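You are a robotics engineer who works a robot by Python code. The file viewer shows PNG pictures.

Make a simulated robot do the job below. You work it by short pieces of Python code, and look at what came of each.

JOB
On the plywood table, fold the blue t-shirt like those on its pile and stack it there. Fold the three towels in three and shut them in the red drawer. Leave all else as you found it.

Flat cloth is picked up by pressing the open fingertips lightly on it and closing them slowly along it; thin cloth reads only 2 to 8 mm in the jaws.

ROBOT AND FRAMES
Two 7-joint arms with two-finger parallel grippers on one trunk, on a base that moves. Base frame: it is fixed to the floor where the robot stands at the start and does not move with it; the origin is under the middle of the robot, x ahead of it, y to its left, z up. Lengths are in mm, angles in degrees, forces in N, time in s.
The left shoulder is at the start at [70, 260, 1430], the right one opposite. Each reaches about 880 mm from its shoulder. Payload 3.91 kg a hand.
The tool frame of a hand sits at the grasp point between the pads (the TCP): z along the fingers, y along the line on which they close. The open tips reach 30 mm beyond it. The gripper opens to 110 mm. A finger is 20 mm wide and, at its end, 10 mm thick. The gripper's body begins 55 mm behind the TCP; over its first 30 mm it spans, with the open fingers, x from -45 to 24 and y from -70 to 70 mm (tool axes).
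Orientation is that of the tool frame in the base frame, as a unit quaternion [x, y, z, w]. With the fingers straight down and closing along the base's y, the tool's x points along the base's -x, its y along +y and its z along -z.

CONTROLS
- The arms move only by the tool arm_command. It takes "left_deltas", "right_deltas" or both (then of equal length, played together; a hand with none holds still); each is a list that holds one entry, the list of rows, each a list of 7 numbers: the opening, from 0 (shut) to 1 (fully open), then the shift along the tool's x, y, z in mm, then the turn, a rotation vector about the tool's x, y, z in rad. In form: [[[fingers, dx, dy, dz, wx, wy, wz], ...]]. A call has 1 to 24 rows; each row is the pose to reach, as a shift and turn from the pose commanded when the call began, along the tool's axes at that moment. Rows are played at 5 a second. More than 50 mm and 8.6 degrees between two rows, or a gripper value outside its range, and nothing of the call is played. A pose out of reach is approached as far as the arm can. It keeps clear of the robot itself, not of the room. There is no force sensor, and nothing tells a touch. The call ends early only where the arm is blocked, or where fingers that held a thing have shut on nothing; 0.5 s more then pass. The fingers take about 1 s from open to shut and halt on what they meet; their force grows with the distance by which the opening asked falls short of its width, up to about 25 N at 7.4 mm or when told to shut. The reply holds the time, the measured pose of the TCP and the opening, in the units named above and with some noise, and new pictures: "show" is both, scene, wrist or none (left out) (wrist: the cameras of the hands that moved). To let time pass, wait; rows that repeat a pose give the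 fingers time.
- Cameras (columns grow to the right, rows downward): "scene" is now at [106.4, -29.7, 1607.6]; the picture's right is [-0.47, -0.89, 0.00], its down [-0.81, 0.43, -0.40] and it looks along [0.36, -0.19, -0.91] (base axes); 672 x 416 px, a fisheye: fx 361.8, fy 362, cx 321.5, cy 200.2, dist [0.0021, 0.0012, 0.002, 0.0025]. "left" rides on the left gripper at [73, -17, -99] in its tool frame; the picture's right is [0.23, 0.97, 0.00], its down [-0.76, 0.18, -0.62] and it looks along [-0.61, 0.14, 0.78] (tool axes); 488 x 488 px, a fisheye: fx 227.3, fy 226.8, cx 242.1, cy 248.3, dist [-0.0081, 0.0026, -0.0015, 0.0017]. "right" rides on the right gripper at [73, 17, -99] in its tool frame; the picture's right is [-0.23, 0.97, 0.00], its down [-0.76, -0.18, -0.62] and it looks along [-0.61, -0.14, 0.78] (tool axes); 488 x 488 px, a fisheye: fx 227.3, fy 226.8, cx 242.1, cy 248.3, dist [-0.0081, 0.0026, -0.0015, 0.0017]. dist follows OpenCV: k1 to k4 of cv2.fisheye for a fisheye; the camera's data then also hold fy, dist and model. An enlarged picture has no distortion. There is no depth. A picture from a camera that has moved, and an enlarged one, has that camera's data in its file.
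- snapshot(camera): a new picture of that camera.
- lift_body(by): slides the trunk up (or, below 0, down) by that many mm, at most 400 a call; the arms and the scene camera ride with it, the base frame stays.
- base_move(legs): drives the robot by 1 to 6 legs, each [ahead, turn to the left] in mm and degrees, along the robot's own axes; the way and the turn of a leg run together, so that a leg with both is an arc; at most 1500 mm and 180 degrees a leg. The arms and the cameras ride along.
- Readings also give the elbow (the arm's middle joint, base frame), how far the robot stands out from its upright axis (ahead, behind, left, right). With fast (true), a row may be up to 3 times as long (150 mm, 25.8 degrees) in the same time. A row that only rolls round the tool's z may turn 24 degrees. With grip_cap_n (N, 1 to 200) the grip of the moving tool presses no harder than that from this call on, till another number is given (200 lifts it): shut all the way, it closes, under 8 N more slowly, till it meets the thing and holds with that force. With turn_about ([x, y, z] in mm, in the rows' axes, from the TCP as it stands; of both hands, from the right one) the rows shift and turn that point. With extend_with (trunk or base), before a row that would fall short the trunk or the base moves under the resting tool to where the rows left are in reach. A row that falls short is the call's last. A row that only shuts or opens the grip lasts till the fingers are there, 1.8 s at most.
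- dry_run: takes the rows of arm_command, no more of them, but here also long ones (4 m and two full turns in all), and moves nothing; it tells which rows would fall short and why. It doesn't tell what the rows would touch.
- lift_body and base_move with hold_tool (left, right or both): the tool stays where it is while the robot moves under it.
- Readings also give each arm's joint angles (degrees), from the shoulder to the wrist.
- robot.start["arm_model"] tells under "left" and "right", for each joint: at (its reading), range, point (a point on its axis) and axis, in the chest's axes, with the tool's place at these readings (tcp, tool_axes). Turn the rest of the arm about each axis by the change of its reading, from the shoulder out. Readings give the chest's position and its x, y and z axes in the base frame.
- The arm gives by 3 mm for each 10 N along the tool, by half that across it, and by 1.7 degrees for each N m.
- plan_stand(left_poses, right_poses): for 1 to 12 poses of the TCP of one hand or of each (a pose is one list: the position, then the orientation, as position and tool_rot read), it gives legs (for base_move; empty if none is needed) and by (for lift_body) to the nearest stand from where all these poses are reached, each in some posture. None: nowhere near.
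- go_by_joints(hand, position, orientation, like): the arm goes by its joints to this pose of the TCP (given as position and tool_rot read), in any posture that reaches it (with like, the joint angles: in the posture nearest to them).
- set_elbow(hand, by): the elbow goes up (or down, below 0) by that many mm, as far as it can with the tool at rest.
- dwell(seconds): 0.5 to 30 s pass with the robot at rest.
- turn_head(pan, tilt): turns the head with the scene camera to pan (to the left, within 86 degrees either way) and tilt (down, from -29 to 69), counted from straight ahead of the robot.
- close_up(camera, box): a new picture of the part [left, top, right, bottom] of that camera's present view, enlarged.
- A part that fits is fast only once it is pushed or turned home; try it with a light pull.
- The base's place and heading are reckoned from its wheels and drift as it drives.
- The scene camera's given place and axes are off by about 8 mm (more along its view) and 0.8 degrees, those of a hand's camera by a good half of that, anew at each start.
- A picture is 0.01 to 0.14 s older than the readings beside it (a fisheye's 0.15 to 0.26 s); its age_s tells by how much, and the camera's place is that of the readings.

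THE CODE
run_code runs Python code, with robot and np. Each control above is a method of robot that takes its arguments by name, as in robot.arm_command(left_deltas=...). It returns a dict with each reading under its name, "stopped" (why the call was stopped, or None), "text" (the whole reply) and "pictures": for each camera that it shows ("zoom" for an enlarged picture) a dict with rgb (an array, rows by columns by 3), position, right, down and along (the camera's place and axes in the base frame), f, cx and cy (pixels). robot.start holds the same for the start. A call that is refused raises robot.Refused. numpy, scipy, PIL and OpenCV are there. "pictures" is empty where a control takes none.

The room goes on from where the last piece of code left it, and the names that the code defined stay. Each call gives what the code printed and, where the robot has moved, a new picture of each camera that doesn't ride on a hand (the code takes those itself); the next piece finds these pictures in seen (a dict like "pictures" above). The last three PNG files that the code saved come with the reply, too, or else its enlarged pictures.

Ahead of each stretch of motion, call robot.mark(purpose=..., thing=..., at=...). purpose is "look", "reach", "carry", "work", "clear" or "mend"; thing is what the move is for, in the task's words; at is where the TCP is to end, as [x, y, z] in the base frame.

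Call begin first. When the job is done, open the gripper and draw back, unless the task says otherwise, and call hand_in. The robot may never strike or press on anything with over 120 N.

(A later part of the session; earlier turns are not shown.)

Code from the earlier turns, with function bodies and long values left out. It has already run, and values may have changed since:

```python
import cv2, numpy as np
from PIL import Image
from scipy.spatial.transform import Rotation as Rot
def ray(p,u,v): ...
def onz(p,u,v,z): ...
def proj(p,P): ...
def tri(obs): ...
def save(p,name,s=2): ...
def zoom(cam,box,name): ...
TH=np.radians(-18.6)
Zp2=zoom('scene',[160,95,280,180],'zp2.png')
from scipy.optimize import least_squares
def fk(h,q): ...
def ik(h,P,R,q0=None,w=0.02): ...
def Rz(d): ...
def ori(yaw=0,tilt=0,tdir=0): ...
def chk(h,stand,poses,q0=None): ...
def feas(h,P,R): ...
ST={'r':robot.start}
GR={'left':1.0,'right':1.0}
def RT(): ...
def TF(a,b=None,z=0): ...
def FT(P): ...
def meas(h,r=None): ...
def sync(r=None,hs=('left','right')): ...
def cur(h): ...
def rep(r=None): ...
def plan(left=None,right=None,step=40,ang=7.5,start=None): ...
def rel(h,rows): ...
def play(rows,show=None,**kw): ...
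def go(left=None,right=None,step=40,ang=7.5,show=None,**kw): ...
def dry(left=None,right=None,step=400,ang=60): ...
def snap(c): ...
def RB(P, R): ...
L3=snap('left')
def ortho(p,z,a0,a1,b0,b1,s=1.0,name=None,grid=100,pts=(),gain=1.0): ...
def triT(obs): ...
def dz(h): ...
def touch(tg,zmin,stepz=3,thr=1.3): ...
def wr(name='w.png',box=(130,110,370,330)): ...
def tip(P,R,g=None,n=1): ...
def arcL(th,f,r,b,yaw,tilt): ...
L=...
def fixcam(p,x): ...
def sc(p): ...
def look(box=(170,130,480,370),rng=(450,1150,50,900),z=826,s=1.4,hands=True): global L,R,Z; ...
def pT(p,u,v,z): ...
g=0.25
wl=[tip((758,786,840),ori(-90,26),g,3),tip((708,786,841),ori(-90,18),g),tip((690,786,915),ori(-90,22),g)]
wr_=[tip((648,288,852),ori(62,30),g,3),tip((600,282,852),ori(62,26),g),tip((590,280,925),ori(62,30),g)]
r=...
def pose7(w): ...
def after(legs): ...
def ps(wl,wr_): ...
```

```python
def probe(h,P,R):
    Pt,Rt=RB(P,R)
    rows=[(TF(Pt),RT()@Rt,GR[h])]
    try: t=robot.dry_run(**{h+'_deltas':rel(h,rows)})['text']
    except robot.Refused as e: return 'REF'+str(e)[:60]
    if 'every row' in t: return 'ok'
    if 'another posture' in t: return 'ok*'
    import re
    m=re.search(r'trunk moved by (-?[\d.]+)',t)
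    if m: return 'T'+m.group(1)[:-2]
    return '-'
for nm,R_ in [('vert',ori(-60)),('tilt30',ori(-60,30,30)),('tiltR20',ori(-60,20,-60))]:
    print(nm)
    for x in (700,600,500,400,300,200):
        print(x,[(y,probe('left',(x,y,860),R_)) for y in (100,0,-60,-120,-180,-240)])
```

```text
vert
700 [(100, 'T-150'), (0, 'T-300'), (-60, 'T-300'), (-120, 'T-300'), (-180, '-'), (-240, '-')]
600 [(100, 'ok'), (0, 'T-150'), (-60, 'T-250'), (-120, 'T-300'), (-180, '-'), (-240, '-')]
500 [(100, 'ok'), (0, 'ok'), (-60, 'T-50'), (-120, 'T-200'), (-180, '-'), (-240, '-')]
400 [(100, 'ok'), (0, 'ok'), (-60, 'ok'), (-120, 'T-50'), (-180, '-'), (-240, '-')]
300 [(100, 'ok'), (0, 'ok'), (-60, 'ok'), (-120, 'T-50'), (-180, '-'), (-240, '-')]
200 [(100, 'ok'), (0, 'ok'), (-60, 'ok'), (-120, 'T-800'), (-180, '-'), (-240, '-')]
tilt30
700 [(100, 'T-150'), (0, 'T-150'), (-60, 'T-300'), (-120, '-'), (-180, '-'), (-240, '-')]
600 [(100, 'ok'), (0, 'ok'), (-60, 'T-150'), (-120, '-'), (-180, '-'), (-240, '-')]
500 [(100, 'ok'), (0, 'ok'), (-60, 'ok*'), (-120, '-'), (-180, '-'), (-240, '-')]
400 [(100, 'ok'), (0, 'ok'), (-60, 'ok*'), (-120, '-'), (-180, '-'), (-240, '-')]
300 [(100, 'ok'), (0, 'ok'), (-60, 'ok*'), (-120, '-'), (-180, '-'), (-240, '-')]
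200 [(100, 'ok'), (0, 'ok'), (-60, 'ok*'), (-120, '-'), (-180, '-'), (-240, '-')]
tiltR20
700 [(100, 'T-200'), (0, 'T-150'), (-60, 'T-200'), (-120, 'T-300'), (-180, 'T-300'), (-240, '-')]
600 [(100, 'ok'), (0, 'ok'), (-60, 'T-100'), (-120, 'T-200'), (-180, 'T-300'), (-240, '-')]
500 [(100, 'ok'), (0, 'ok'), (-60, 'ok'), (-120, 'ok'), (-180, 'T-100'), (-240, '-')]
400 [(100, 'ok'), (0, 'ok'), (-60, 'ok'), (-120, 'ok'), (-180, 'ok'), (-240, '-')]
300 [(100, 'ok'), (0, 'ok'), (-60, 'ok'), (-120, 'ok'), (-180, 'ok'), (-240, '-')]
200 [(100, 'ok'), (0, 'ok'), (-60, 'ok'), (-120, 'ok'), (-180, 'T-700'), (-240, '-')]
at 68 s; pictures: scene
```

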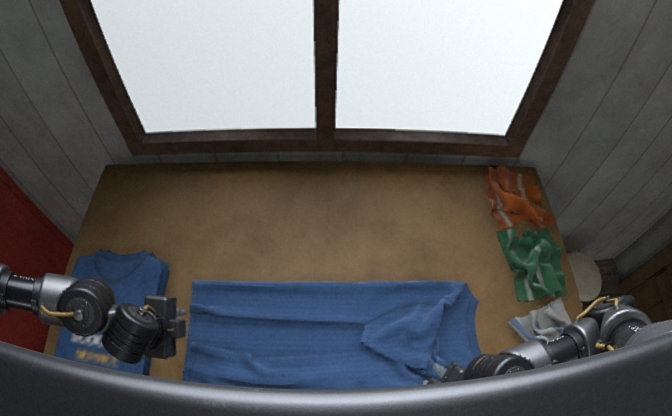

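```python
Zq=sc(zoom('scene',[45,235,185,385],'zq.png'))
ortho(Zq,862,480,960,840,1260,2,'op.png',grid=50,gain=1.3)
ortho(sc(Zp2),862,480,960,840,1260,2,'op2.png',grid=50,gain=1.3)
```

```text
at 68 s; pictures: zq.png, op.png, op2.png
```

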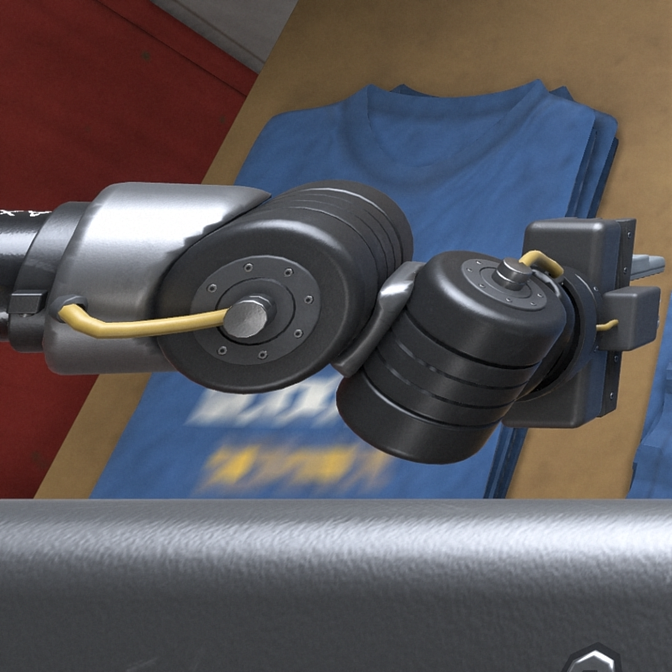

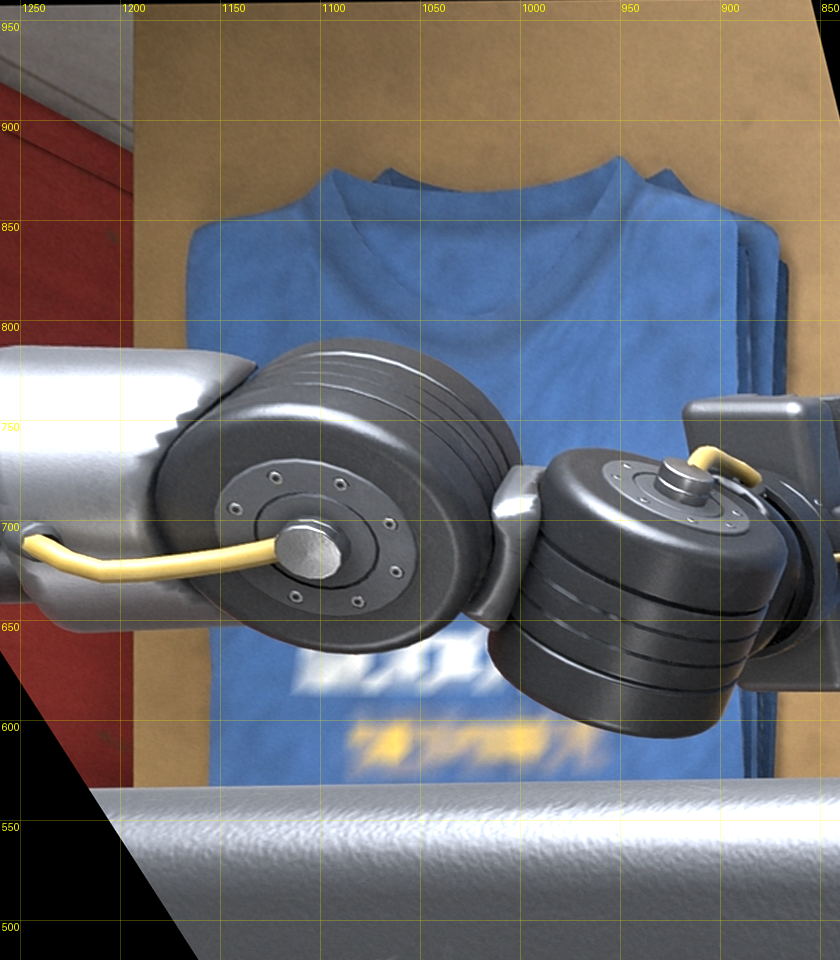

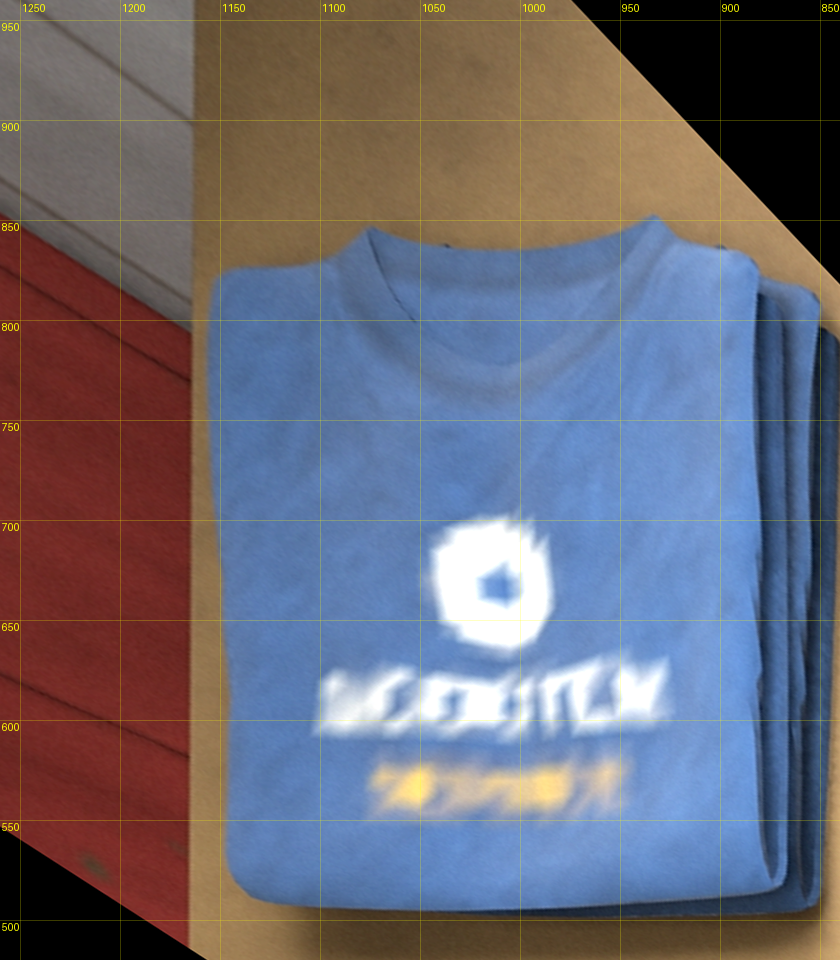

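```python
ZLp=zoom('left',[330,20,420,130],'zlp.png')
print(triT([(L,568/1.5,160/1.5),(Zq,594,113)]),triT([(L,545/1.5,167/1.5),(Zq,617,125)]))
print('near corner',triT([(L3,377/2,72/2),(sc(Zp2),315,520)]), [pT(L3,377/2,72/2,z) for z in (840,850,860)])
def wrist_ok(h,stand,P,R):
    a,b,hd,zc=stand; Pc=Rz(-hd)@(np.array(P,float)-[a,b,zc]); W=Pc-190*(Rz(-hd)@R)[:,2]
    s=1 if h=='left' else -1; d=W-np.array([70,260*s,0]); 
    m1=685-np.linalg.norm(d)
    m2=s*W[1]+90-max(0,W[0]-400)*0.1
    return min(m1,m2),W
def best_stand(wl,wr_,As,Bs,Hs,Zs,top=6):
    out=[]
    for a in As:
      for b in Bs:
        for hd in Hs:
          c=[Rz(hd)@np.array([x,y,0])+[a,b,0] for x,y in((-40,-110),(-220,-110),(-40,110),(-220,110))]
          if max(p[0] for p in c)>470: continue
          for zc in Zs:
            m=min([wrist_ok('left',(a,b,hd,zc),w[0],w[1])[0] for w in wl]+[wrist_ok('right',(a,b,hd,zc),w[0],w[1])[0] for w in wr_])
            out.append((round(m),a,b,hd,zc))
    out.sort(reverse=True); return out[:top]
f=lambda b,td:[tip((835,b,1165),ori(0,65,td)),tip((560,b,872),ori(0,25,td))]
for td in (0,25):
    print(td,best_stand(f(1120,td),f(940,td),range(250,451,25),[510],range(20,91,5),[1430,1380,1330]))
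f=lambda a,y:[tip((a,790,822),ori(y)),tip((a,900,1165),ori(y,60,75)),tip((a,490,850),ori(y,20,60))]
print(best_stand(f(580,0),f(795,0),range(300,451,25),range(300,511,25),range(20,91,5),[1430,1380,1330],10))
```

```text
(array([855.5, 900. , 854.5]), array([2.8, 2.8])) (array([853.3, 887.2, 836.3]), array([3.4, 3.4]))
near corner (array([534.2, 895. , 834.2]), array([0.5, 0.5])) [array([534.1, 893.5, 840. ]), array([533.2, 891.2, 850. ]), array([532.4, 888.9, 860. ])]
0 [(19, 375, 510, 70, 1330), (12, 375, 510, 70, 1380), (10, 350, 510, 65, 1380), (10, 350, 510, 65, 1330), (9, 300, 510, 60, 1330), (5, 350, 510, 65, 1430)]
25 [(27, 275, 510, 55, 1380), (27, 275, 510, 55, 1330), (24, 325, 510, 60, 1430), (24, 325, 510, 60, 1380), (24, 325, 510, 60, 1330), (24, 275, 510, 55, 1430)]
[(31, 400, 325, 55, 1330), (29, 400, 350, 50, 1330), (25, 400, 375, 45, 1330), (22, 400, 350, 45, 1330), (21, 400, 325, 50, 1330), (21, 400, 300, 55, 1330), (20, 400, 375, 45, 1380), (19, 400, 350, 50, 1380), (18, 400, 400, 40, 1380), (18, 400, 400, 40, 1330)]
at 68 s; pictures: zlp.png
```

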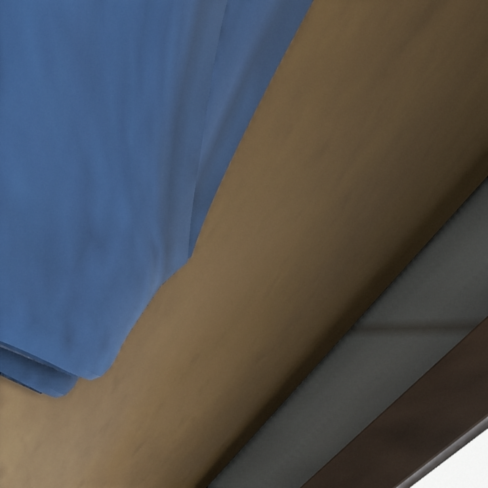

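```python
def basepose():
    x,y,h0=ST['r']['robot x, y, heading']; p=FT([x,y,0]); return p[0],p[1],h0-np.degrees(TH)
def kturn(a,b,hd,h1):
    a0,b0,h0=basepose()
    u=lambda d:np.array([np.cos(np.radians(d)),np.sin(np.radians(d))])
    d=np.linalg.solve(np.array([u(h1),u(hd)]).T,[a-a0,b-b0])
    return [[0,float(h1-h0)],[float(d[0]),0],[0,float(hd-h1)],[float(d[1]),0]]
lg=kturn(398,362,48,70); print(lg)
lg2=[[-40,66],[-250,0],[0,-18],[200,0]]
def f(x):
    p,h=after([[-70,68],[x[0],0],[0,48-68-basepose()[2]],[x[1],0]]); return p-[398,362]
s=least_squares(f,[-200,200]); lg=[[-70,68],[float(s.x[0]),0],[0,float(48-68-basepose()[2])],[float(s.x[1]),0]]; print(lg,after(lg),after(lg[:2]))
```

```text
[[0, 69.5], [-243.4440821437543, 0], [0, -22.0], [144.2296843036544, 0]]
[[-70, 68], [-304.37571329736346, 0], [0, -20.5], [267.7534088155557, 0]] (array([398., 362.]), np.float64(48.0)) (array([218.8, 163. ]), np.float64(68.5))
at 68 s; pictures: none, as the robot has not moved
```

```python
lg=kturn(398,362,48,67); print(lg)
robot.mark(purpose='reach',thing='blue t-shirt',at=TF(580,790,852).tolist())
r=robot.base_move(legs=lg); sync(r); rep()
S=sc(r['pictures']['scene']); ortho(S,826,400,1250,0,1300,1.0,'o.png',gain=1.3)
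```

```text
[[0, 66.5], [-280.11264938117944, 0], [0, -19.0], [183.36397510037835, 0]]
left T [377.8 779.5 941.7] dev [0. 0. 0.] angdev 0.0 w 27.4 q [47, 58, -109, 130, -24, -67, 31]
right T [669.7 353.7 949.4] dev [0. 0. 0.] angdev 0.0 w 27.6 q [26, 38, -103, 137, -50, -106, 89]
t 75.3 base T [393.1 356.3] hd 46.7 chest z 1428.6 stopped None
at 75 s; pictures: scene, o.png
```

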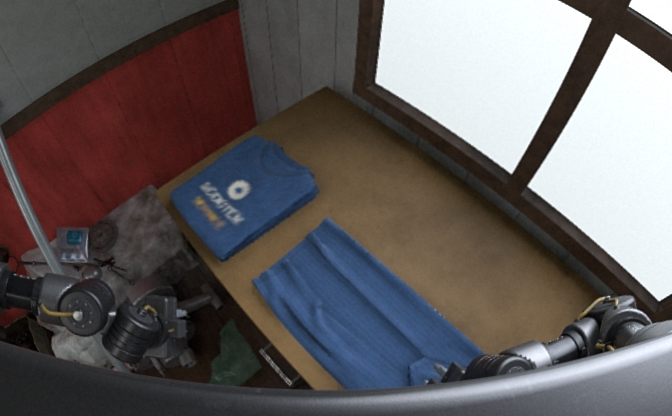

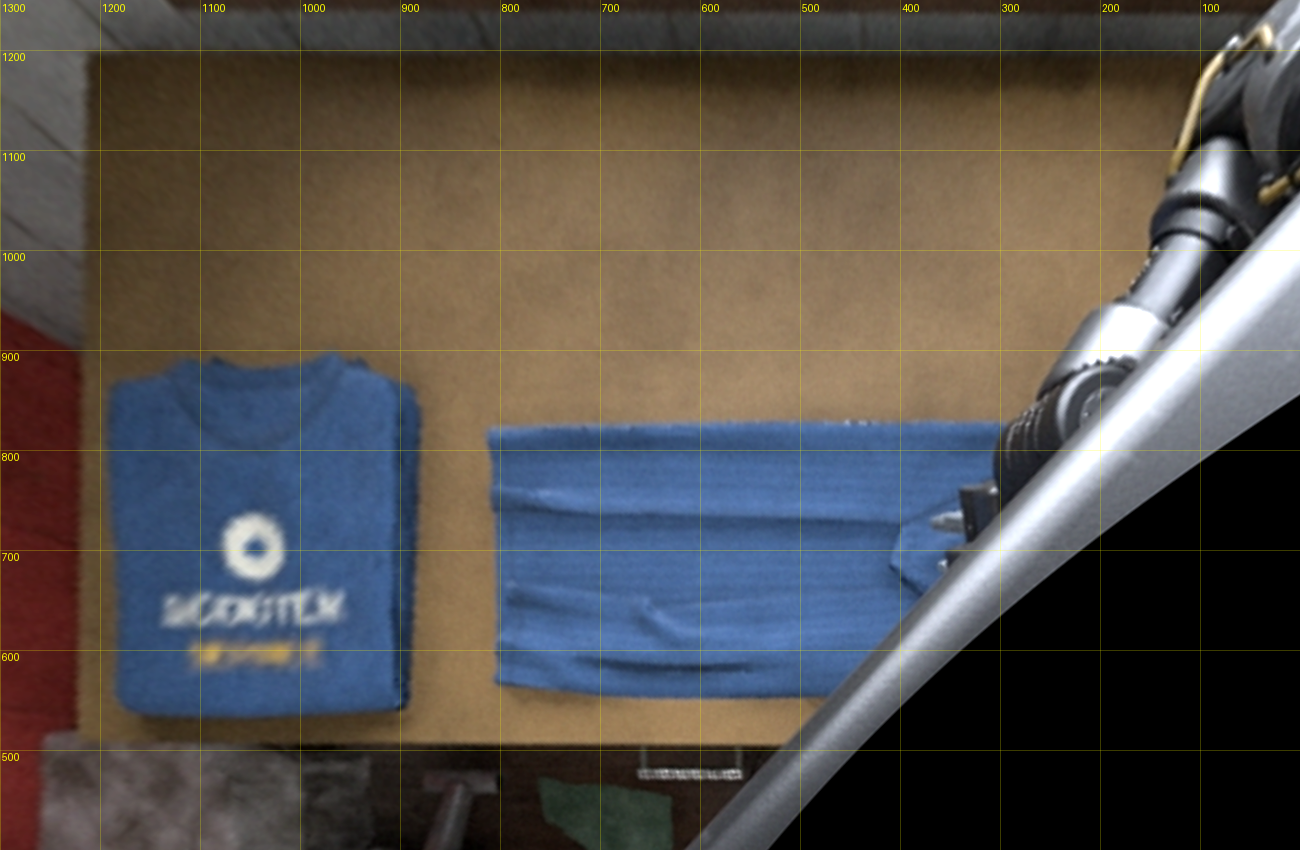

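```python
g=42/110
Zh=sc(zoom('scene',[235,205,345,315],'zh.png')); ortho(Zh,828,530,860,680,860,3,'o.png',grid=20,gain=1.3)
wl=[((500,780,930),ori(-20,10,60),g),((590,779,885),ori(0),g),((590,779,852),ori(0),g)]
wr_=[((760,620,935),ori(150,15,60),g),((800,787,885),ori(180),g),((800,787,852),ori(180),g)]
dry(wl,wr_,step=70,ang=12)
fl=lambda a,y:[tip((a,850,960),ori(y,30,80)),tip((a,900,1165),ori(y,60,75)),tip((a,790,1160),ori(y,50,70)),tip((a,640,1010),ori(y,35,65)),tip((a,490,850),ori(y,20,60))]
dry(wl+fl(590,0),wr_+fl(800,180),step=110,ang=25)
```

```text
right hand would fall short: row 9 (row 9: the arm is stretched; short by 21.0 mm and 0.0 degrees; the last pose is in reach with the trunk moved by -150.0 mm; with extend_with the robot looks for a place from which the rows are in reach)
left hand would fall short: row 9, 10, 11, 12, 13, 14, 15 (row 9: joint 5, 7 at its end (1 is at the shoulder); short by 12.0 mm and 2.0 degrees; another posture of the arm reaches the last pose; with extend_with the robot looks for a place from which the rows are in reach)
right hand would fall short: row 6 (row 6: the arm would meet the robot's body; short by 28.0 mm and 0.0 degrees; another posture of the arm reaches the last pose; with extend_with the robot looks for a place from which the rows are in reach)
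at 75 s; pictures: scene, zh.png, o.png
```

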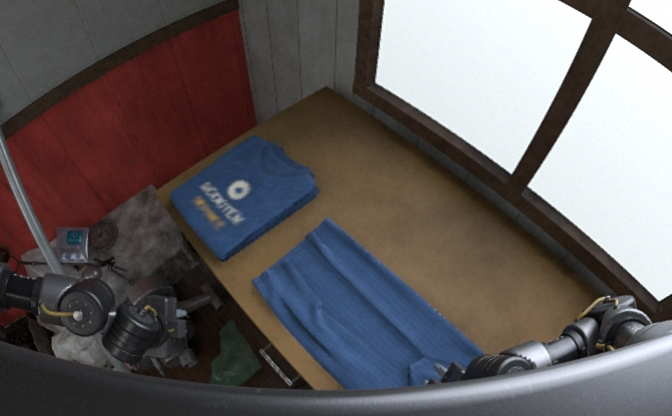

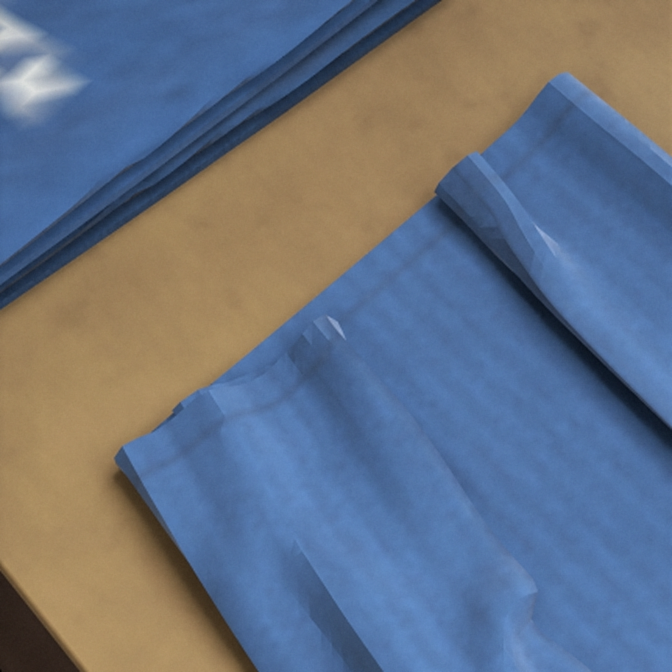

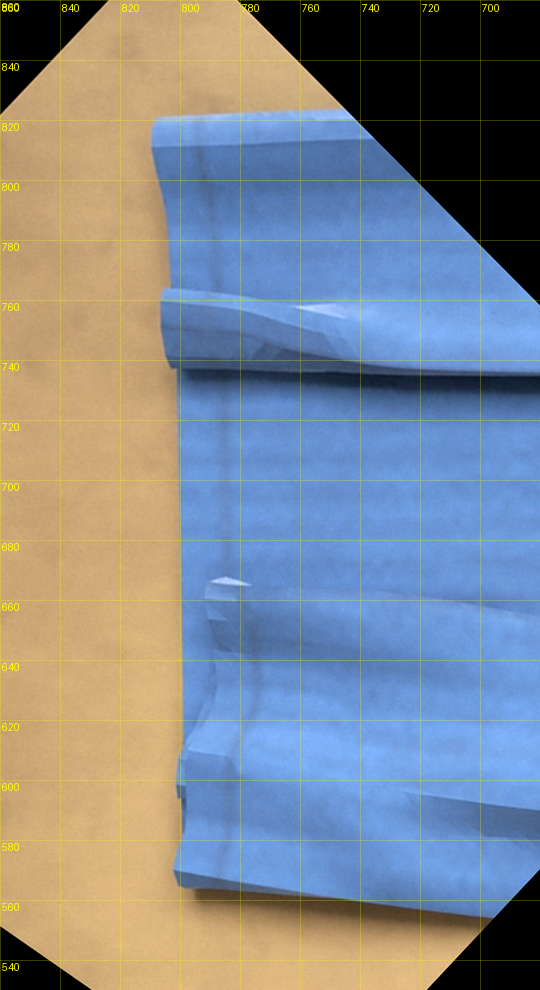

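```python
wl=[((500,780,960),ori(-20,15,60),g),((588,770,975),ori(0,10,70),g)]
wr_=[((760,600,965),ori(150,20,60),g),((797,775,975),ori(180,10,70),g)]
r=dry(wl,wr_,step=45,ang=8)
for zc in (1430,1340):
    st=(393,356,46.7,zc); print(zc)
    P=[((588,777,852),ori(0))]+[w[:2] for w in fl(590,0)]
    chk('left',st,P,[22,-8,-24,77,9,-101,-40])
    P=[((797,783,852),ori(180))]+[w[:2] for w in fl(797,180)]
    chk('right',st,P,[40,-8,10,50,9,-90,-100])
```

```text
right hand would fall short: row 9, 10 (row 9: the arm would meet the robot's body; short by 10.0 mm and 2.0 degrees; another posture of the arm reaches the last pose; with extend_with the robot looks for a place from which the rows are in reach)
1430
left [588 777 852] err 0.0 [  7.  -2. -20.  86.  12. -93. -39.] elbow [ 144.  237. -372.]
left [587.4 835.2 986. ] err 0.0 [  22.   23.  -53.  109.    4. -102.   -0.] elbow [ 220.  382. -327.]
left [ 583.3  874.9 1180. ] err 22.3 [  54.   37.  -81.  129.   -0. -113.   23.] elbow [ 332.  465. -182.]
left [ 582.1  768.4 1179.3] err 55.9 [  91.   17. -145.  141.   59. -113.   30.] elbow [437. 354. -16.]
left [ 582.7  624.4 1034.6] err 37.1 [  34.   16.  -92.  124.    0. -113.   41.] elbow [ 277.  338. -309.]
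left [584.9 481.1 878.2] err 0.0 [  20.    2.  -98.   97.    3. -100.   47.] elbow [ 193.  240. -358.]
right [797 783 852] err 5.5 [  48.  -20.  -17.   10.    0.  -61. -107.] elbow [ 352. -119. -212.]
right [794.4 835.2 986. ] err 0.0 [  28.  -16.  -20.   69.   -2.  -71. -108.] elbow [ 264. -146. -306.]
right [ 790.3  874.9 1180. ] err 0.0 [  29.  -16.  -26.   92.    4.  -64. -107.] elbow [ 267. -145. -303.]
right [ 789.1  768.4 1179.3] err 0.0 [  25.   -4.  -33.  113.    5.  -87. -102.] elbow [ 254. -213. -329.]
right [ 789.7  624.4 1034.6] err 0.0 [   4.    6.  -29.  121.    5.  -87. -107.] elbow [ 124. -283. -375.]
right [791.9 481.1 878.2] err 0.0 [ -16.    3.   -7.  112.  -11.  -75. -114.] elbow [  -4. -276. -372.]
1340
left [588 777 852] err 0.0 [   9.    0.  -23.  101.   12. -109.  -35.] elbow [ 157.  251. -369.]
left [587.4 835.2 986. ] err 13.0 [  22.   19.  -43.  119.    0. -113.   -7.] elbow [ 229.  364. -329.]
left [ 583.3  874.9 1180. ] err 39.4 [  25.  -21.   18.  142.  -82. -113.   -9.] elbow [ 249.  133. -310.]
left [ 582.1  768.4 1179.3] err 89.5 [  15.  -21.    4.  142.  -72. -113.   -3.] elbow [ 193.  127. -333.]
left [ 582.7  624.4 1034.6] err 72.5 [ -12.  -21.  -12.  142.  -81. -113.   22.] elbow [  27.  119. -350.]
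left [584.9 481.1 878.2] err 9.5 [  19.    1.  -91.  111.   -1. -113.   44.] elbow [ 194.  237. -358.]
right [797 783 852] err 0.0 [  37.  -17.  -21.   50.   -1.  -90. -106.] elbow [ 311. -140. -267.]
right [794.4 835.2 986. ] err 0.0 [  31.  -17.  -19.   81.   -2.  -85. -107.] elbow [ 277. -137. -293.]
right [ 790.3  874.9 1180. ] err 0.0 [  37.  -17.  -26.   97.    3.  -77. -104.] elbow [ 306. -135. -270.]
right [ 789.1  768.4 1179.3] err 0.0 [  34.  -11.  -28.  116.    1. -101. -102.] elbow [ 297. -175. -292.]
right [ 789.7  624.4 1034.6] err 0.0 [  11.    1.  -26.  130.    2. -105. -108.] elbow [ 170. -251. -366.]
right [791.9 481.1 878.2] err 0.0 [ -14.    3.  -12.  127.    7.  -93. -128.] elbow [   9. -273. -375.]
at 75 s; pictures: scene
```

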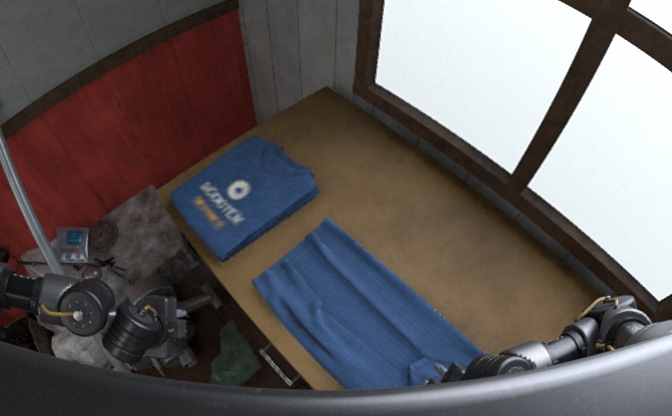

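```python
def mir(q): return q
SEED=[[22,-8,-24,77,9,-101,17],[40,40,-80,110,-20,-90,0],[50,20,0,30,0,-90,0],[60,80,-100,110,-60,-30,0],[10,10,-20,120,0,-60,-40],[70,95,-100,120,-70,0,40]]
def feasT(h,st,P,R,seeds=None):
    a,b,hd,zc=st; Pc=Rz(-hd)@(np.array(P,float)-[a,b,zc]); Rc=Rz(-hd)@R
    sol=[]
    for s_ in (seeds or SEED):
        q,e=ik(h,Pc,Rc,s_,w=0.01)
        if e<1.5: return q
    return None
st=(393,356,46.7,1430)
for b,z in [(850,960),(900,1060),(900,1165),(790,1160),(640,1010),(490,850)]:
    print(b,z)
    for tl,td in [(0,90),(20,90),(40,90),(60,90),(80,90),(30,50),(50,50),(70,50),(85,50)]:
        w=tip((588,b,z),ori(0,tl,td)); q=feasT('left',st,w[0],w[1])
        print('   ',tl,td,None if q is None else q.round().astype(int).tolist())
```

```text
850 960
    0 90 [67, 27, -87, 91, -82, -21, 105]
    20 90 [15, 10, -29, 106, -10, -108, -10]
    40 90 [28, 22, -61, 105, -17, -108, 24]
    60 90 [-1, -21, -25, 92, 75, -15, -107]
    80 90 [-1, -19, -27, 75, 73, 9, -89]
    30 50 [5, 15, -24, 115, -10, -87, -9]
    50 50 [-1, 16, -43, 114, 51, -56, -53]
    70 50 [-9, 14, -40, 107, 44, -24, -46]
    85 50 [-7, 16, -47, 95, 51, -2, -37]
900 1060
    0 90 [84, 31, -95, 94, -82, -6, 107]
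    20 90 [91, 22, -111, 106, -82, -21, 129]
    40 90 [97, 2, -135, 110, -82, -27, 157]
    60 90 None
    80 90 [0, -21, -22, 98, 66, 1, -112]
    30 50 [12, 5, -10, 121, -2, -103, -35]
    50 50 [35, 45, -67, 126, -9, -81, 35]
    70 50 [-8, 9, -23, 122, 32, -41, -57]
    85 50 [-10, 14, -29, 114, 35, -16, -49]
900 1165
    0 90 [101, 31, -102, 101, -82, 8, 112]
    20 90 [107, 22, -113, 113, -82, -6, 132]
    40 90 [112, 4, -131, 120, -82, -16, 156]
    60 90 None
    80 90 [7, -21, -30, 113, 78, -5, -133]
    30 50 [100, 34, -104, 128, -82, -29, 137]
    50 50 [16, 19, -22, 136, -1, -99, -19]
    70 50 [39, 39, -53, 137, -73, -97, 86]
    85 50 [-10, -3, -11, 131, 17, -34, -63]
790 1160
    0 90 [100, 24, -98, 118, -82, 6, 137]
    20 90 [109, 9, -113, 126, -82, -3, 158]
    40 90 None
    60 90 None
    80 90 None
    30 50 [127, -5, -145, 140, -43, -32, 170]
    50 50 None
    70 50 None
    85 50 [-26, -15, -21, 136, 19, -23, -80]
640 1010
    0 90 [78, 5, -105, 119, -82, -18, 158]
    20 90 None
    40 90 None
    60 90 None
    80 90 None
    30 50 None
    50 50 [-34, -21, -44, 126, 57, -27, -99]
    70 50 [-32, -7, -50, 116, 50, -4, -75]
    85 50 [-24, 1, -59, 104, 59, 12, -61]
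490 850
    0 90 [0, -1, -61, 98, -3, -99, 18]
    20 90 [15, -3, -88, 90, -3, -107, 42]
    40 90 None
    60 90 None
    80 90 None
    30 50 [29, -1, -116, 97, 2, -100, 66]
    50 50 [34, -13, -137, 87, 1, -110, 87]
    70 50 [-19, -17, -76, 48, 82, 7, -24]
    85 50 None
at 75 s; pictures: none, as the robot has not moved
```

```python
wl=[((490,780,955),ori(-25,10,60),g),((588,775,960),ori(0),g)]
for mid,end in [(((850,560,960),ori(150,20,50),g),((797,778,960),ori(180,5,70),g)),(((900,560,960),ori(150,10,50),g),((797,778,960),ori(180,0,70),g)),(((880,620,960),ori(150,25,40),g),((797,778,940),ori(180,0,70),g))]:
    print(mid[0],end[0]); r=dry(wl,[mid,end],step=45,ang=8)
```

```text
(850, 560, 960) (797, 778, 960)
every row is in reach
(900, 560, 960) (797, 778, 960)
every row is in reach
(880, 620, 960) (797, 778, 940)
every row is in reach
at 75 s; pictures: scene
```

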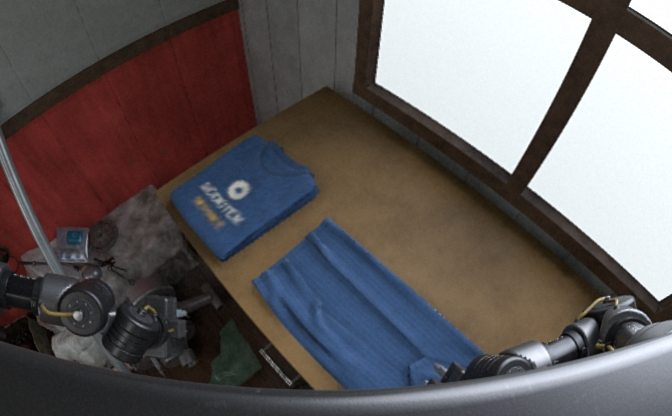

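```python
wl=[((490,780,955),ori(-25,10,60),g),((588,775,955),ori(0),g)]
wr_=[((850,560,960),ori(150,20,50),g),((794,780,955),ori(180,3,70),g)]
r=dry(wl,wr_,step=45,ang=8)
if 'every row' in r['text']:
    go(wl,wr_,step=45,ang=8)
    r=robot.lift_body(by=-70); sync(r); rep()
    L=snap('left'); R=snap('right')
    Image.fromarray(np.hstack([L['rgb'],R['rgb']])).resize((1464,732),Image.LANCZOS).save('w.png')
    a=ortho(L,827,520,700,700,860,3,'ol.png',grid=20); b=ortho(R,827,700,880,700,860,3,'or.png',grid=20)
```

```text
every row is in reach
left T [586.7 774.4 956.3] dev [-1.3 -0.6  1.3] angdev 0.3 w 40.3 q [71, 20, -106, 98, -70, -20, 120]
right T [793.8 778.6 955.3] dev [-0.2 -1.4  0.3] angdev 0.2 w 43.0 q [36, -14, -18, 55, -27, -91, -84]
t 80.5 base T [392.9 356.1] hd 46.7 chest z 1428.5 stopped None
left T [587.2 774.7 886.1] dev [0. 0. 0.] angdev 0.0 w 40.3 q [72, 20, -106, 98, -70, -20, 120]
right T [793.4 778.8 885.8] dev [0. 0. 0.] angdev 0.0 w 43.0 q [36, -14, -18, 55, -27, -91, -84]
t 81.9 base T [392.9 356.1] hd 46.7 chest z 1358.7 stopped None
at 82 s; pictures: scene, w.png, ol.png, or.png
```

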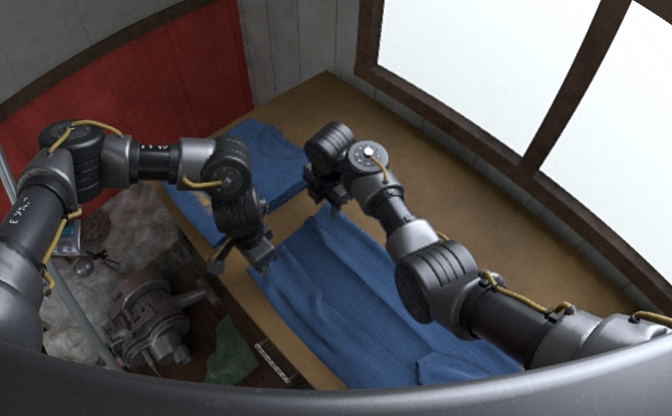

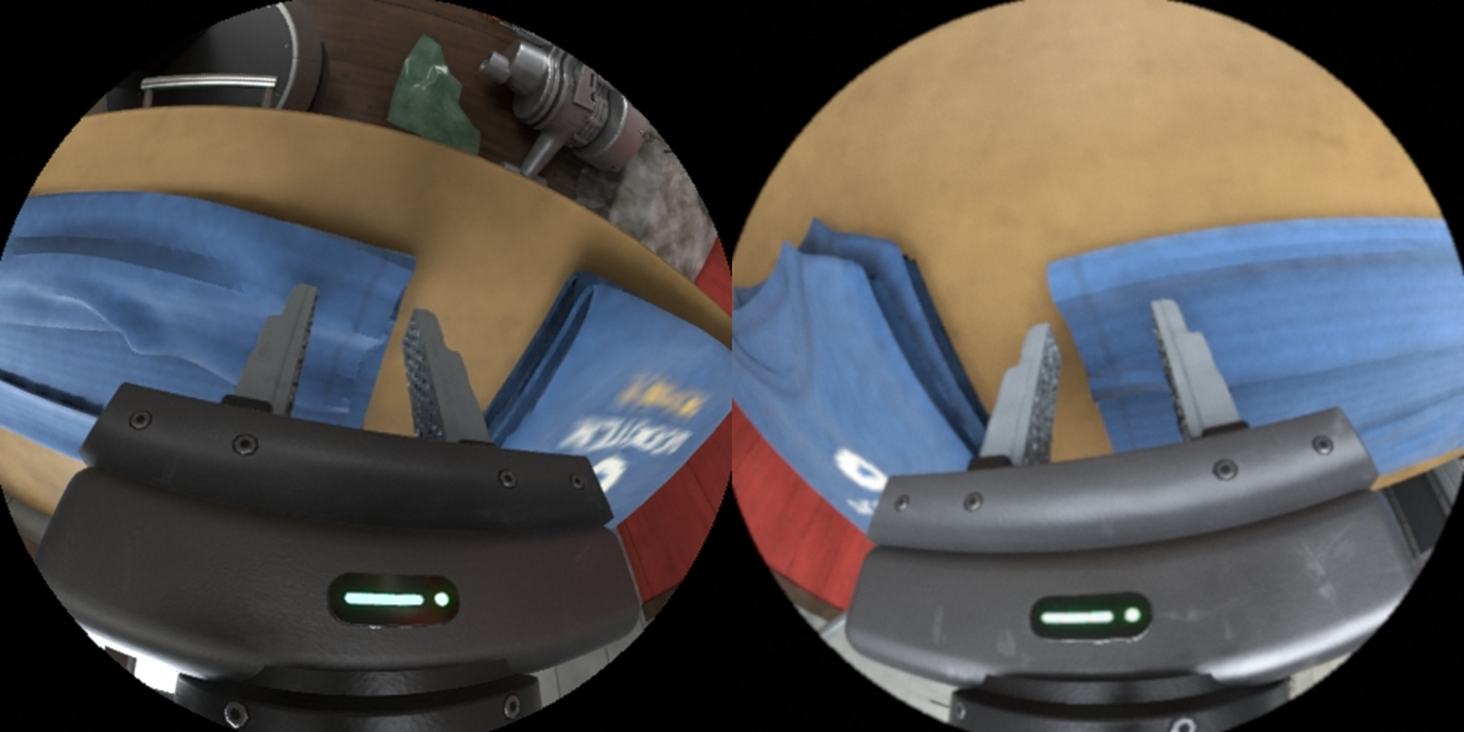

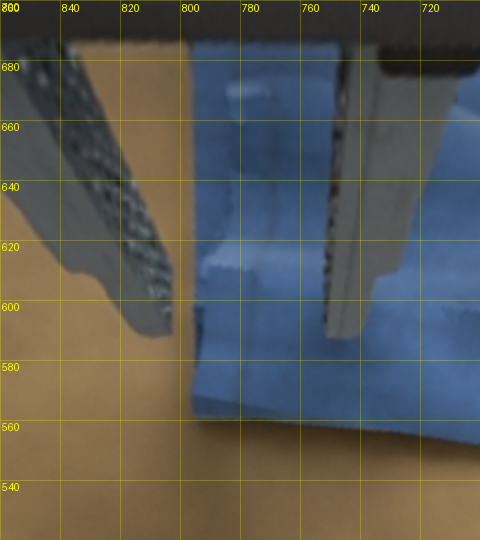

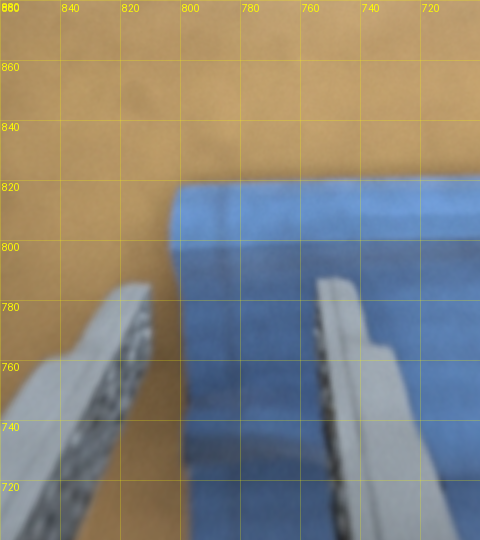

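```python
aL,aR=585,795
g=46/110
FL=[((aL,766,853),ori(0),g),tip((aL,820,930),ori(0),0),tip((aL,890,1060),ori(0,5,90),0),tip((aL,890,1165),ori(0,5,90),0),tip((aL,780,1160),ori(0,0,90),0),tip((aL,640,1010),ori(0,0,90),0),tip((aL,500,850),ori(0,10,70),0)]
FR=[((aR,771,853),ori(180),g),tip((aR,825,930),ori(180,20,90),0),tip((aR,895,1060),ori(180,45,90),0),tip((aR,895,1165),ori(180,55,90),0),tip((aR,785,1160),ori(180,45,90),0),tip((aR,645,1010),ori(180,30,90),0),tip((aR,505,850),ori(180,20,90),0)]
print(len(plan(FL,FR,55,12)['left']))
r=dry(FL,FR,step=55,ang=12)
```

```text
19
left hand would fall short: row 17, 18, 19 (row 17: joint 5, 7 at its end (1 is at the shoulder); short by 27.0 mm and 2.0 degrees; another posture of the arm reaches the last pose; with extend_with the robot looks for a place from which the rows are in reach)
at 82 s; pictures: scene
```

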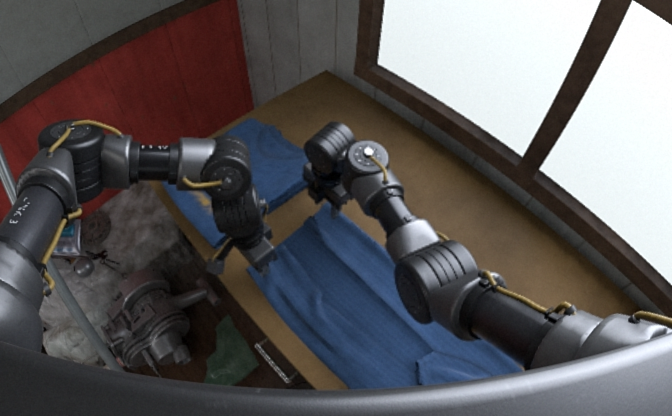

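```python
for o1,o2,o3 in [(ori(-15,0),ori(-25,0),ori(-20,10,70)),(ori(-10,10,0),ori(-15,20,0),ori(-10,20,20)),(ori(-15,10,0),ori(-25,15,10),ori(-15,20,40)),(ori(-15,0),ori(-30,-10,90),ori(-25,0,70))]:
    FL[4]=tip((aL,780,1160),o1,0); FL[5]=tip((aL,640,1010),o2,0); FL[6]=tip((aL,490,850),o3,0)
    r=dry(FL,FR,step=55,ang=12)
```

```text
left hand would fall short: row 20 (row 20: the arm would meet the robot's body; short by 31.0 mm and 2.0 degrees; the last pose is in reach with the trunk moved by 50.0 mm; with extend_with the robot looks for a place from which the rows are in reach)
left hand would fall short: row 17, 18, 19, 20 (row 17: joint 2, 7 at its end (1 is at the shoulder); short by 12.0 mm and 1.0 degrees; another posture of the arm reaches the last pose; with extend_with the robot looks for a place from which the rows are in reach)
left hand would fall short: row 18, 19, 20 (row 18: joint 5, 7 at its end (1 is at the shoulder); short by 32.0 mm and 2.0 degrees; another posture of the arm reaches the last pose; with extend_with the robot looks for a place from which the rows are in reach)
every row is in reach
at 82 s; pictures: scene
```

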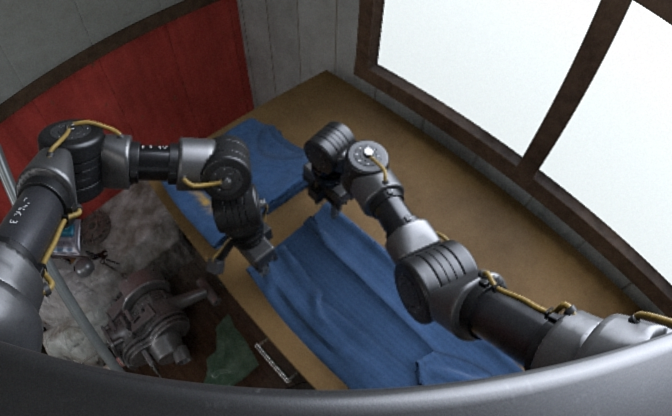

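```python
go([((aL,766,862),ori(0),g)],[((aR,771,862),ori(180),g)],step=15,ang=5)
touch({'left':(aL,766,854),'right':(aR,771,854)},845,stepz=2,thr=1.6)
zl=cur('left')[0][2]; zr=cur('right')[0][2]
go([((aL,762,zl),None,0.0,8),(None,None,0.0,1)],[((aR,767,zr),None,0.0,8),(None,None,0.0,1)])
wr()
```

```text
left T [584.3 764.9 862.4] dev [-0.7 -1.1  0.4] angdev 0.3 w 46.3 q [69, 19, -107, 96, -68, -22, 118]
right T [795.3 770.6 862.8] dev [ 0.3 -0.4  0.8] angdev 0.4 w 45.8 q [37, -14, -18, 50, -26, -89, -84]
t 83.8 base T [392.9 356.1] hd 46.7 chest z 1358.7 stopped None
left 854.0 lag 1.8 None
right 854.0 lag 2.4 None
left T [584.9 761.  855.9] dev [-0.1 -1.   1.9] angdev 0.0 w 8.2 q [68, 18, -107, 94, -67, -23, 118]
right T [794.5 766.8 856.2] dev [-0.5 -0.2  2.2] angdev 0.5 w 5.8 q [37, -14, -19, 50, -26, -88, -84]
t 92.9 base T [392.9 356.1] hd 46.7 chest z 1358.7 stopped None
at 93 s; pictures: scene, w.png
```

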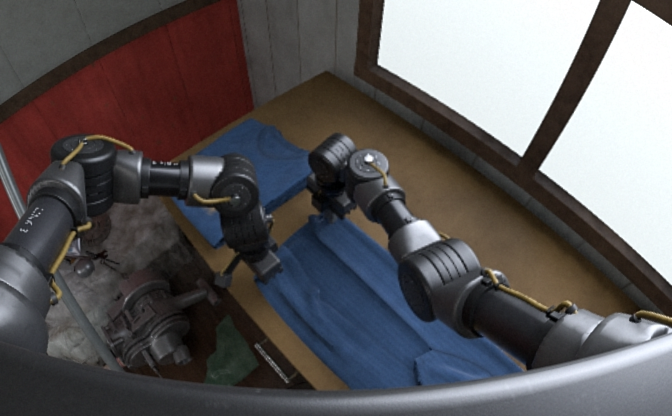

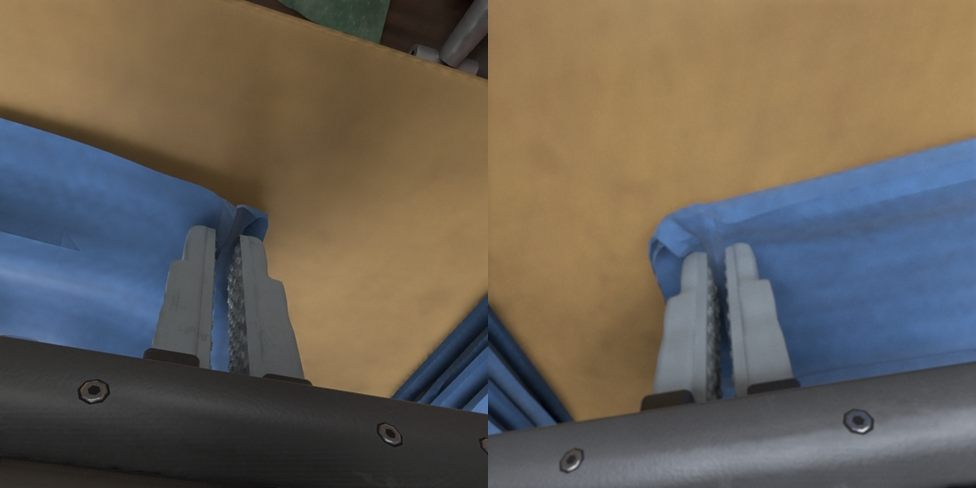

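```python
robot.mark(purpose='work',thing='blue t-shirt',at=TF(aL,500,880).tolist())
go([tip((aL,775,860),ori(0),0),tip((aL,815,935),ori(0),0)],[tip((aR,780,860),ori(180,6,90),0),tip((aR,820,935),ori(180,18,90),0)],step=22,ang=6)
look(box=(190,120,480,400),rng=(450,1000,250,1000))
```

```text
left T [585.1 814.  965.5] dev [ 0.1 -1.   0.5] angdev 0.2 w 7.9 q [85, 24, -110, 104, -69, -10, 123]
right T [794.5 809.8 964.1] dev [-0.5 -0.9  0.6] angdev 0.2 w 4.1 q [42, -14, -10, 60, -70, -84, -47]
t 95.3 base T [392.9 356.1] hd 46.7 chest z 1358.9 stopped None
at 96 s; pictures: scene, z.png, o.png, w.png
```

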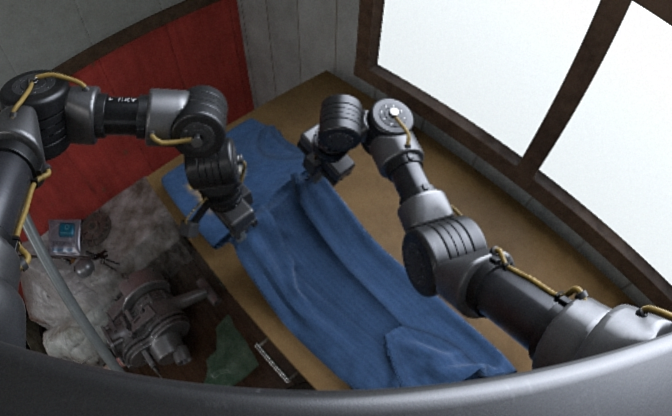

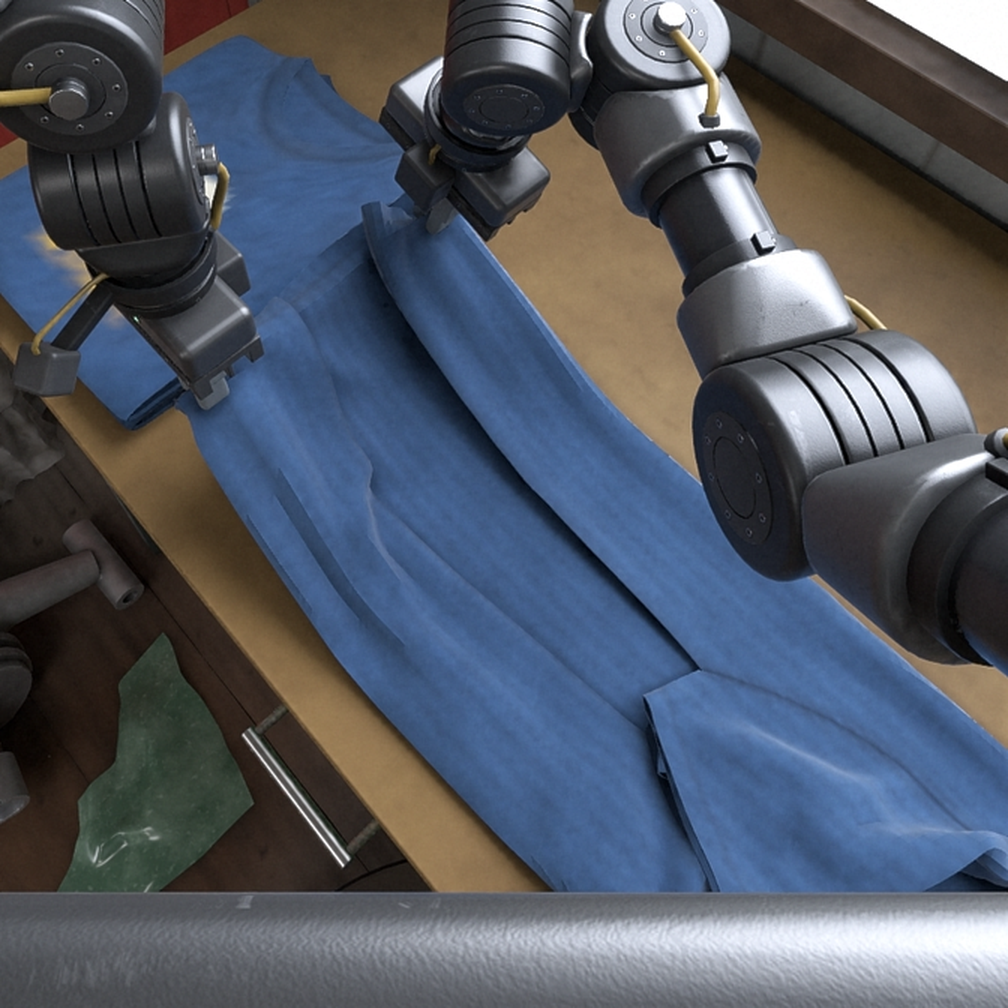

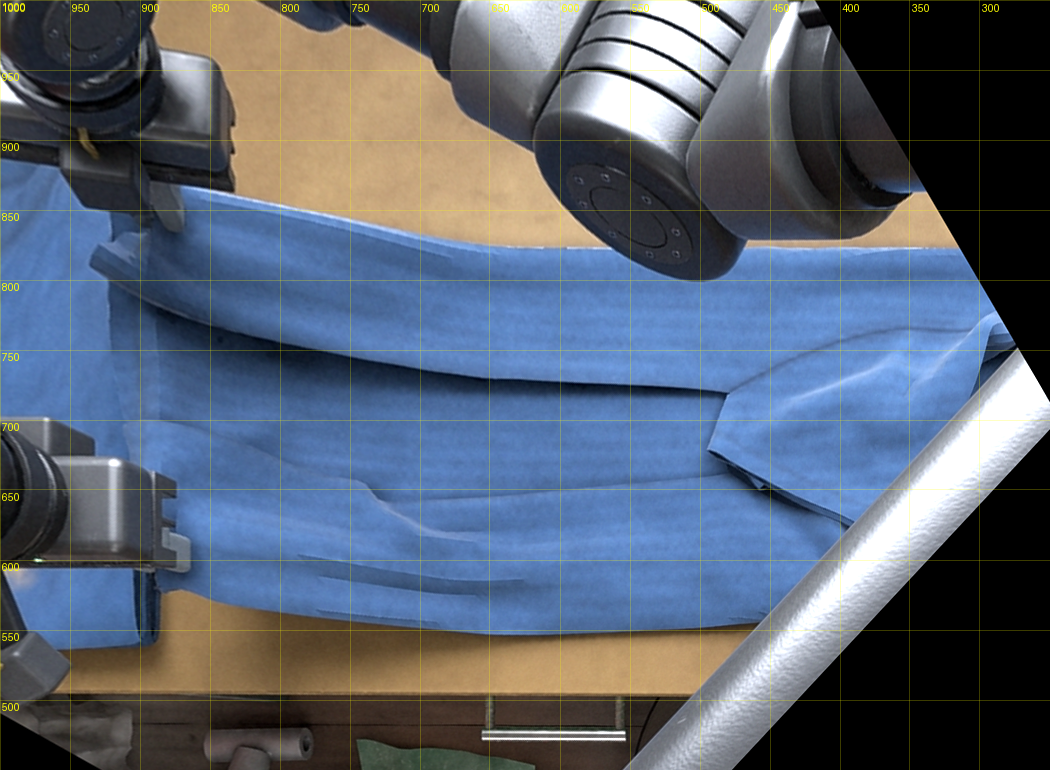

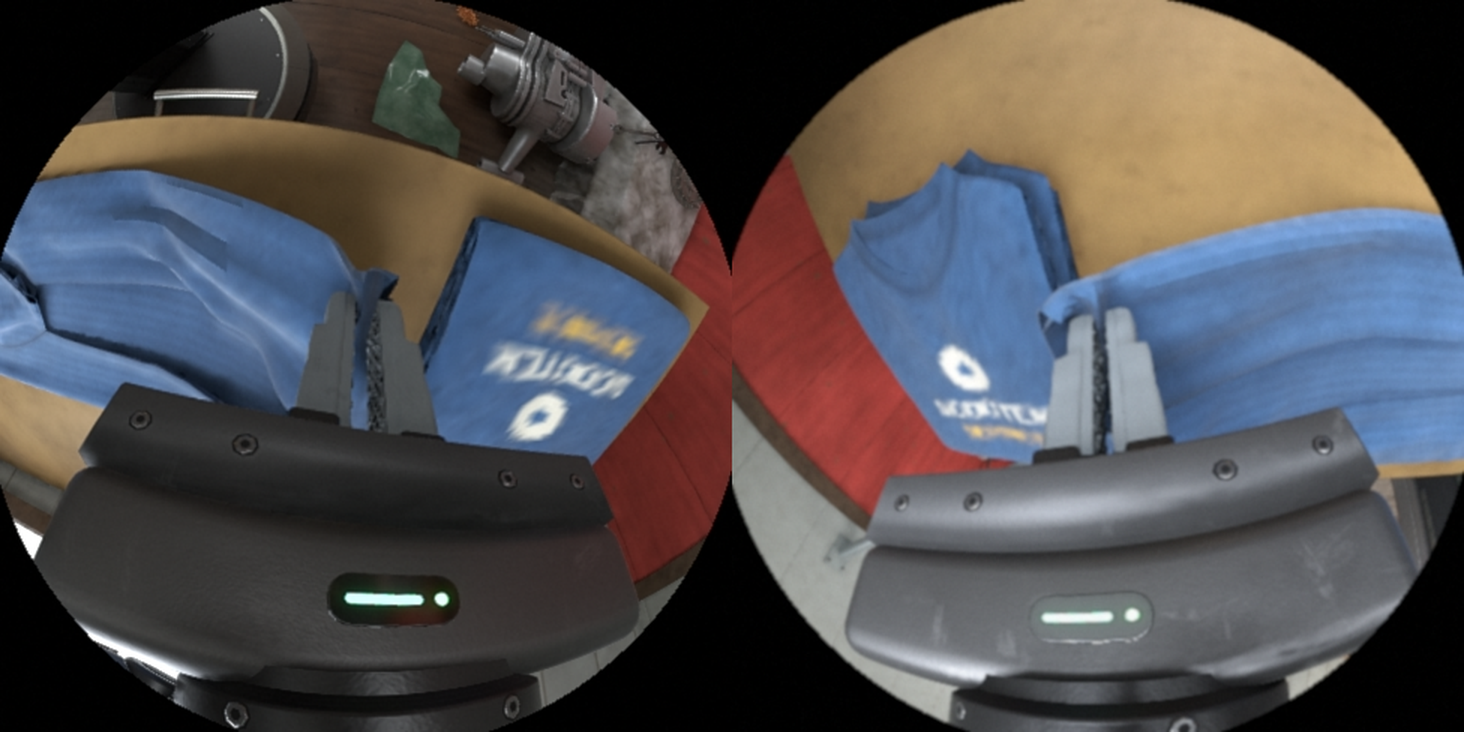

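```python
wl=[tip((aL,885,1090),ori(0,0,90),0)]; wr_=[tip((aR+2,890,1090),ori(180,38,90),0)]
r=dry(wl,wr_,step=25,ang=6)
if 'every row' in r['text']:
    go(wl,wr_,step=24,ang=6)
    r=robot.lift_body(by=70); sync(r); rep()
    look(box=(190,120,480,400),rng=(450,1000,250,1000))
```

```text
every row is in reach
left T [ 585.   884.2 1120.1] dev [ 0.  -0.8  0.1] angdev 0.2 w 7.9 q [109, 28, -115, 105, -70, 12, 118]
right T [ 797.   870.6 1114.2] dev [-0.  -1.   0.6] angdev 0.4 w 3.8 q [50, -18, -4, 70, -76, -80, -41]
t 97.9 base T [392.9 356.1] hd 46.7 chest z 1358.4 stopped None
left T [ 585.3  884.2 1189.5] dev [0. 0. 0.] angdev 0.0 w 7.9 q [109, 28, -115, 105, -70, 12, 118]
right T [ 796.9  870.8 1183.6] dev [0. 0. 0.] angdev 0.0 w 3.8 q [50, -18, -3, 70, -77, -81, -41]
t 99.6 base T [392.9 356.1] hd 46.7 chest z 1427.7 stopped None
at 100 s; pictures: scene, z.png, o.png, w.png
```

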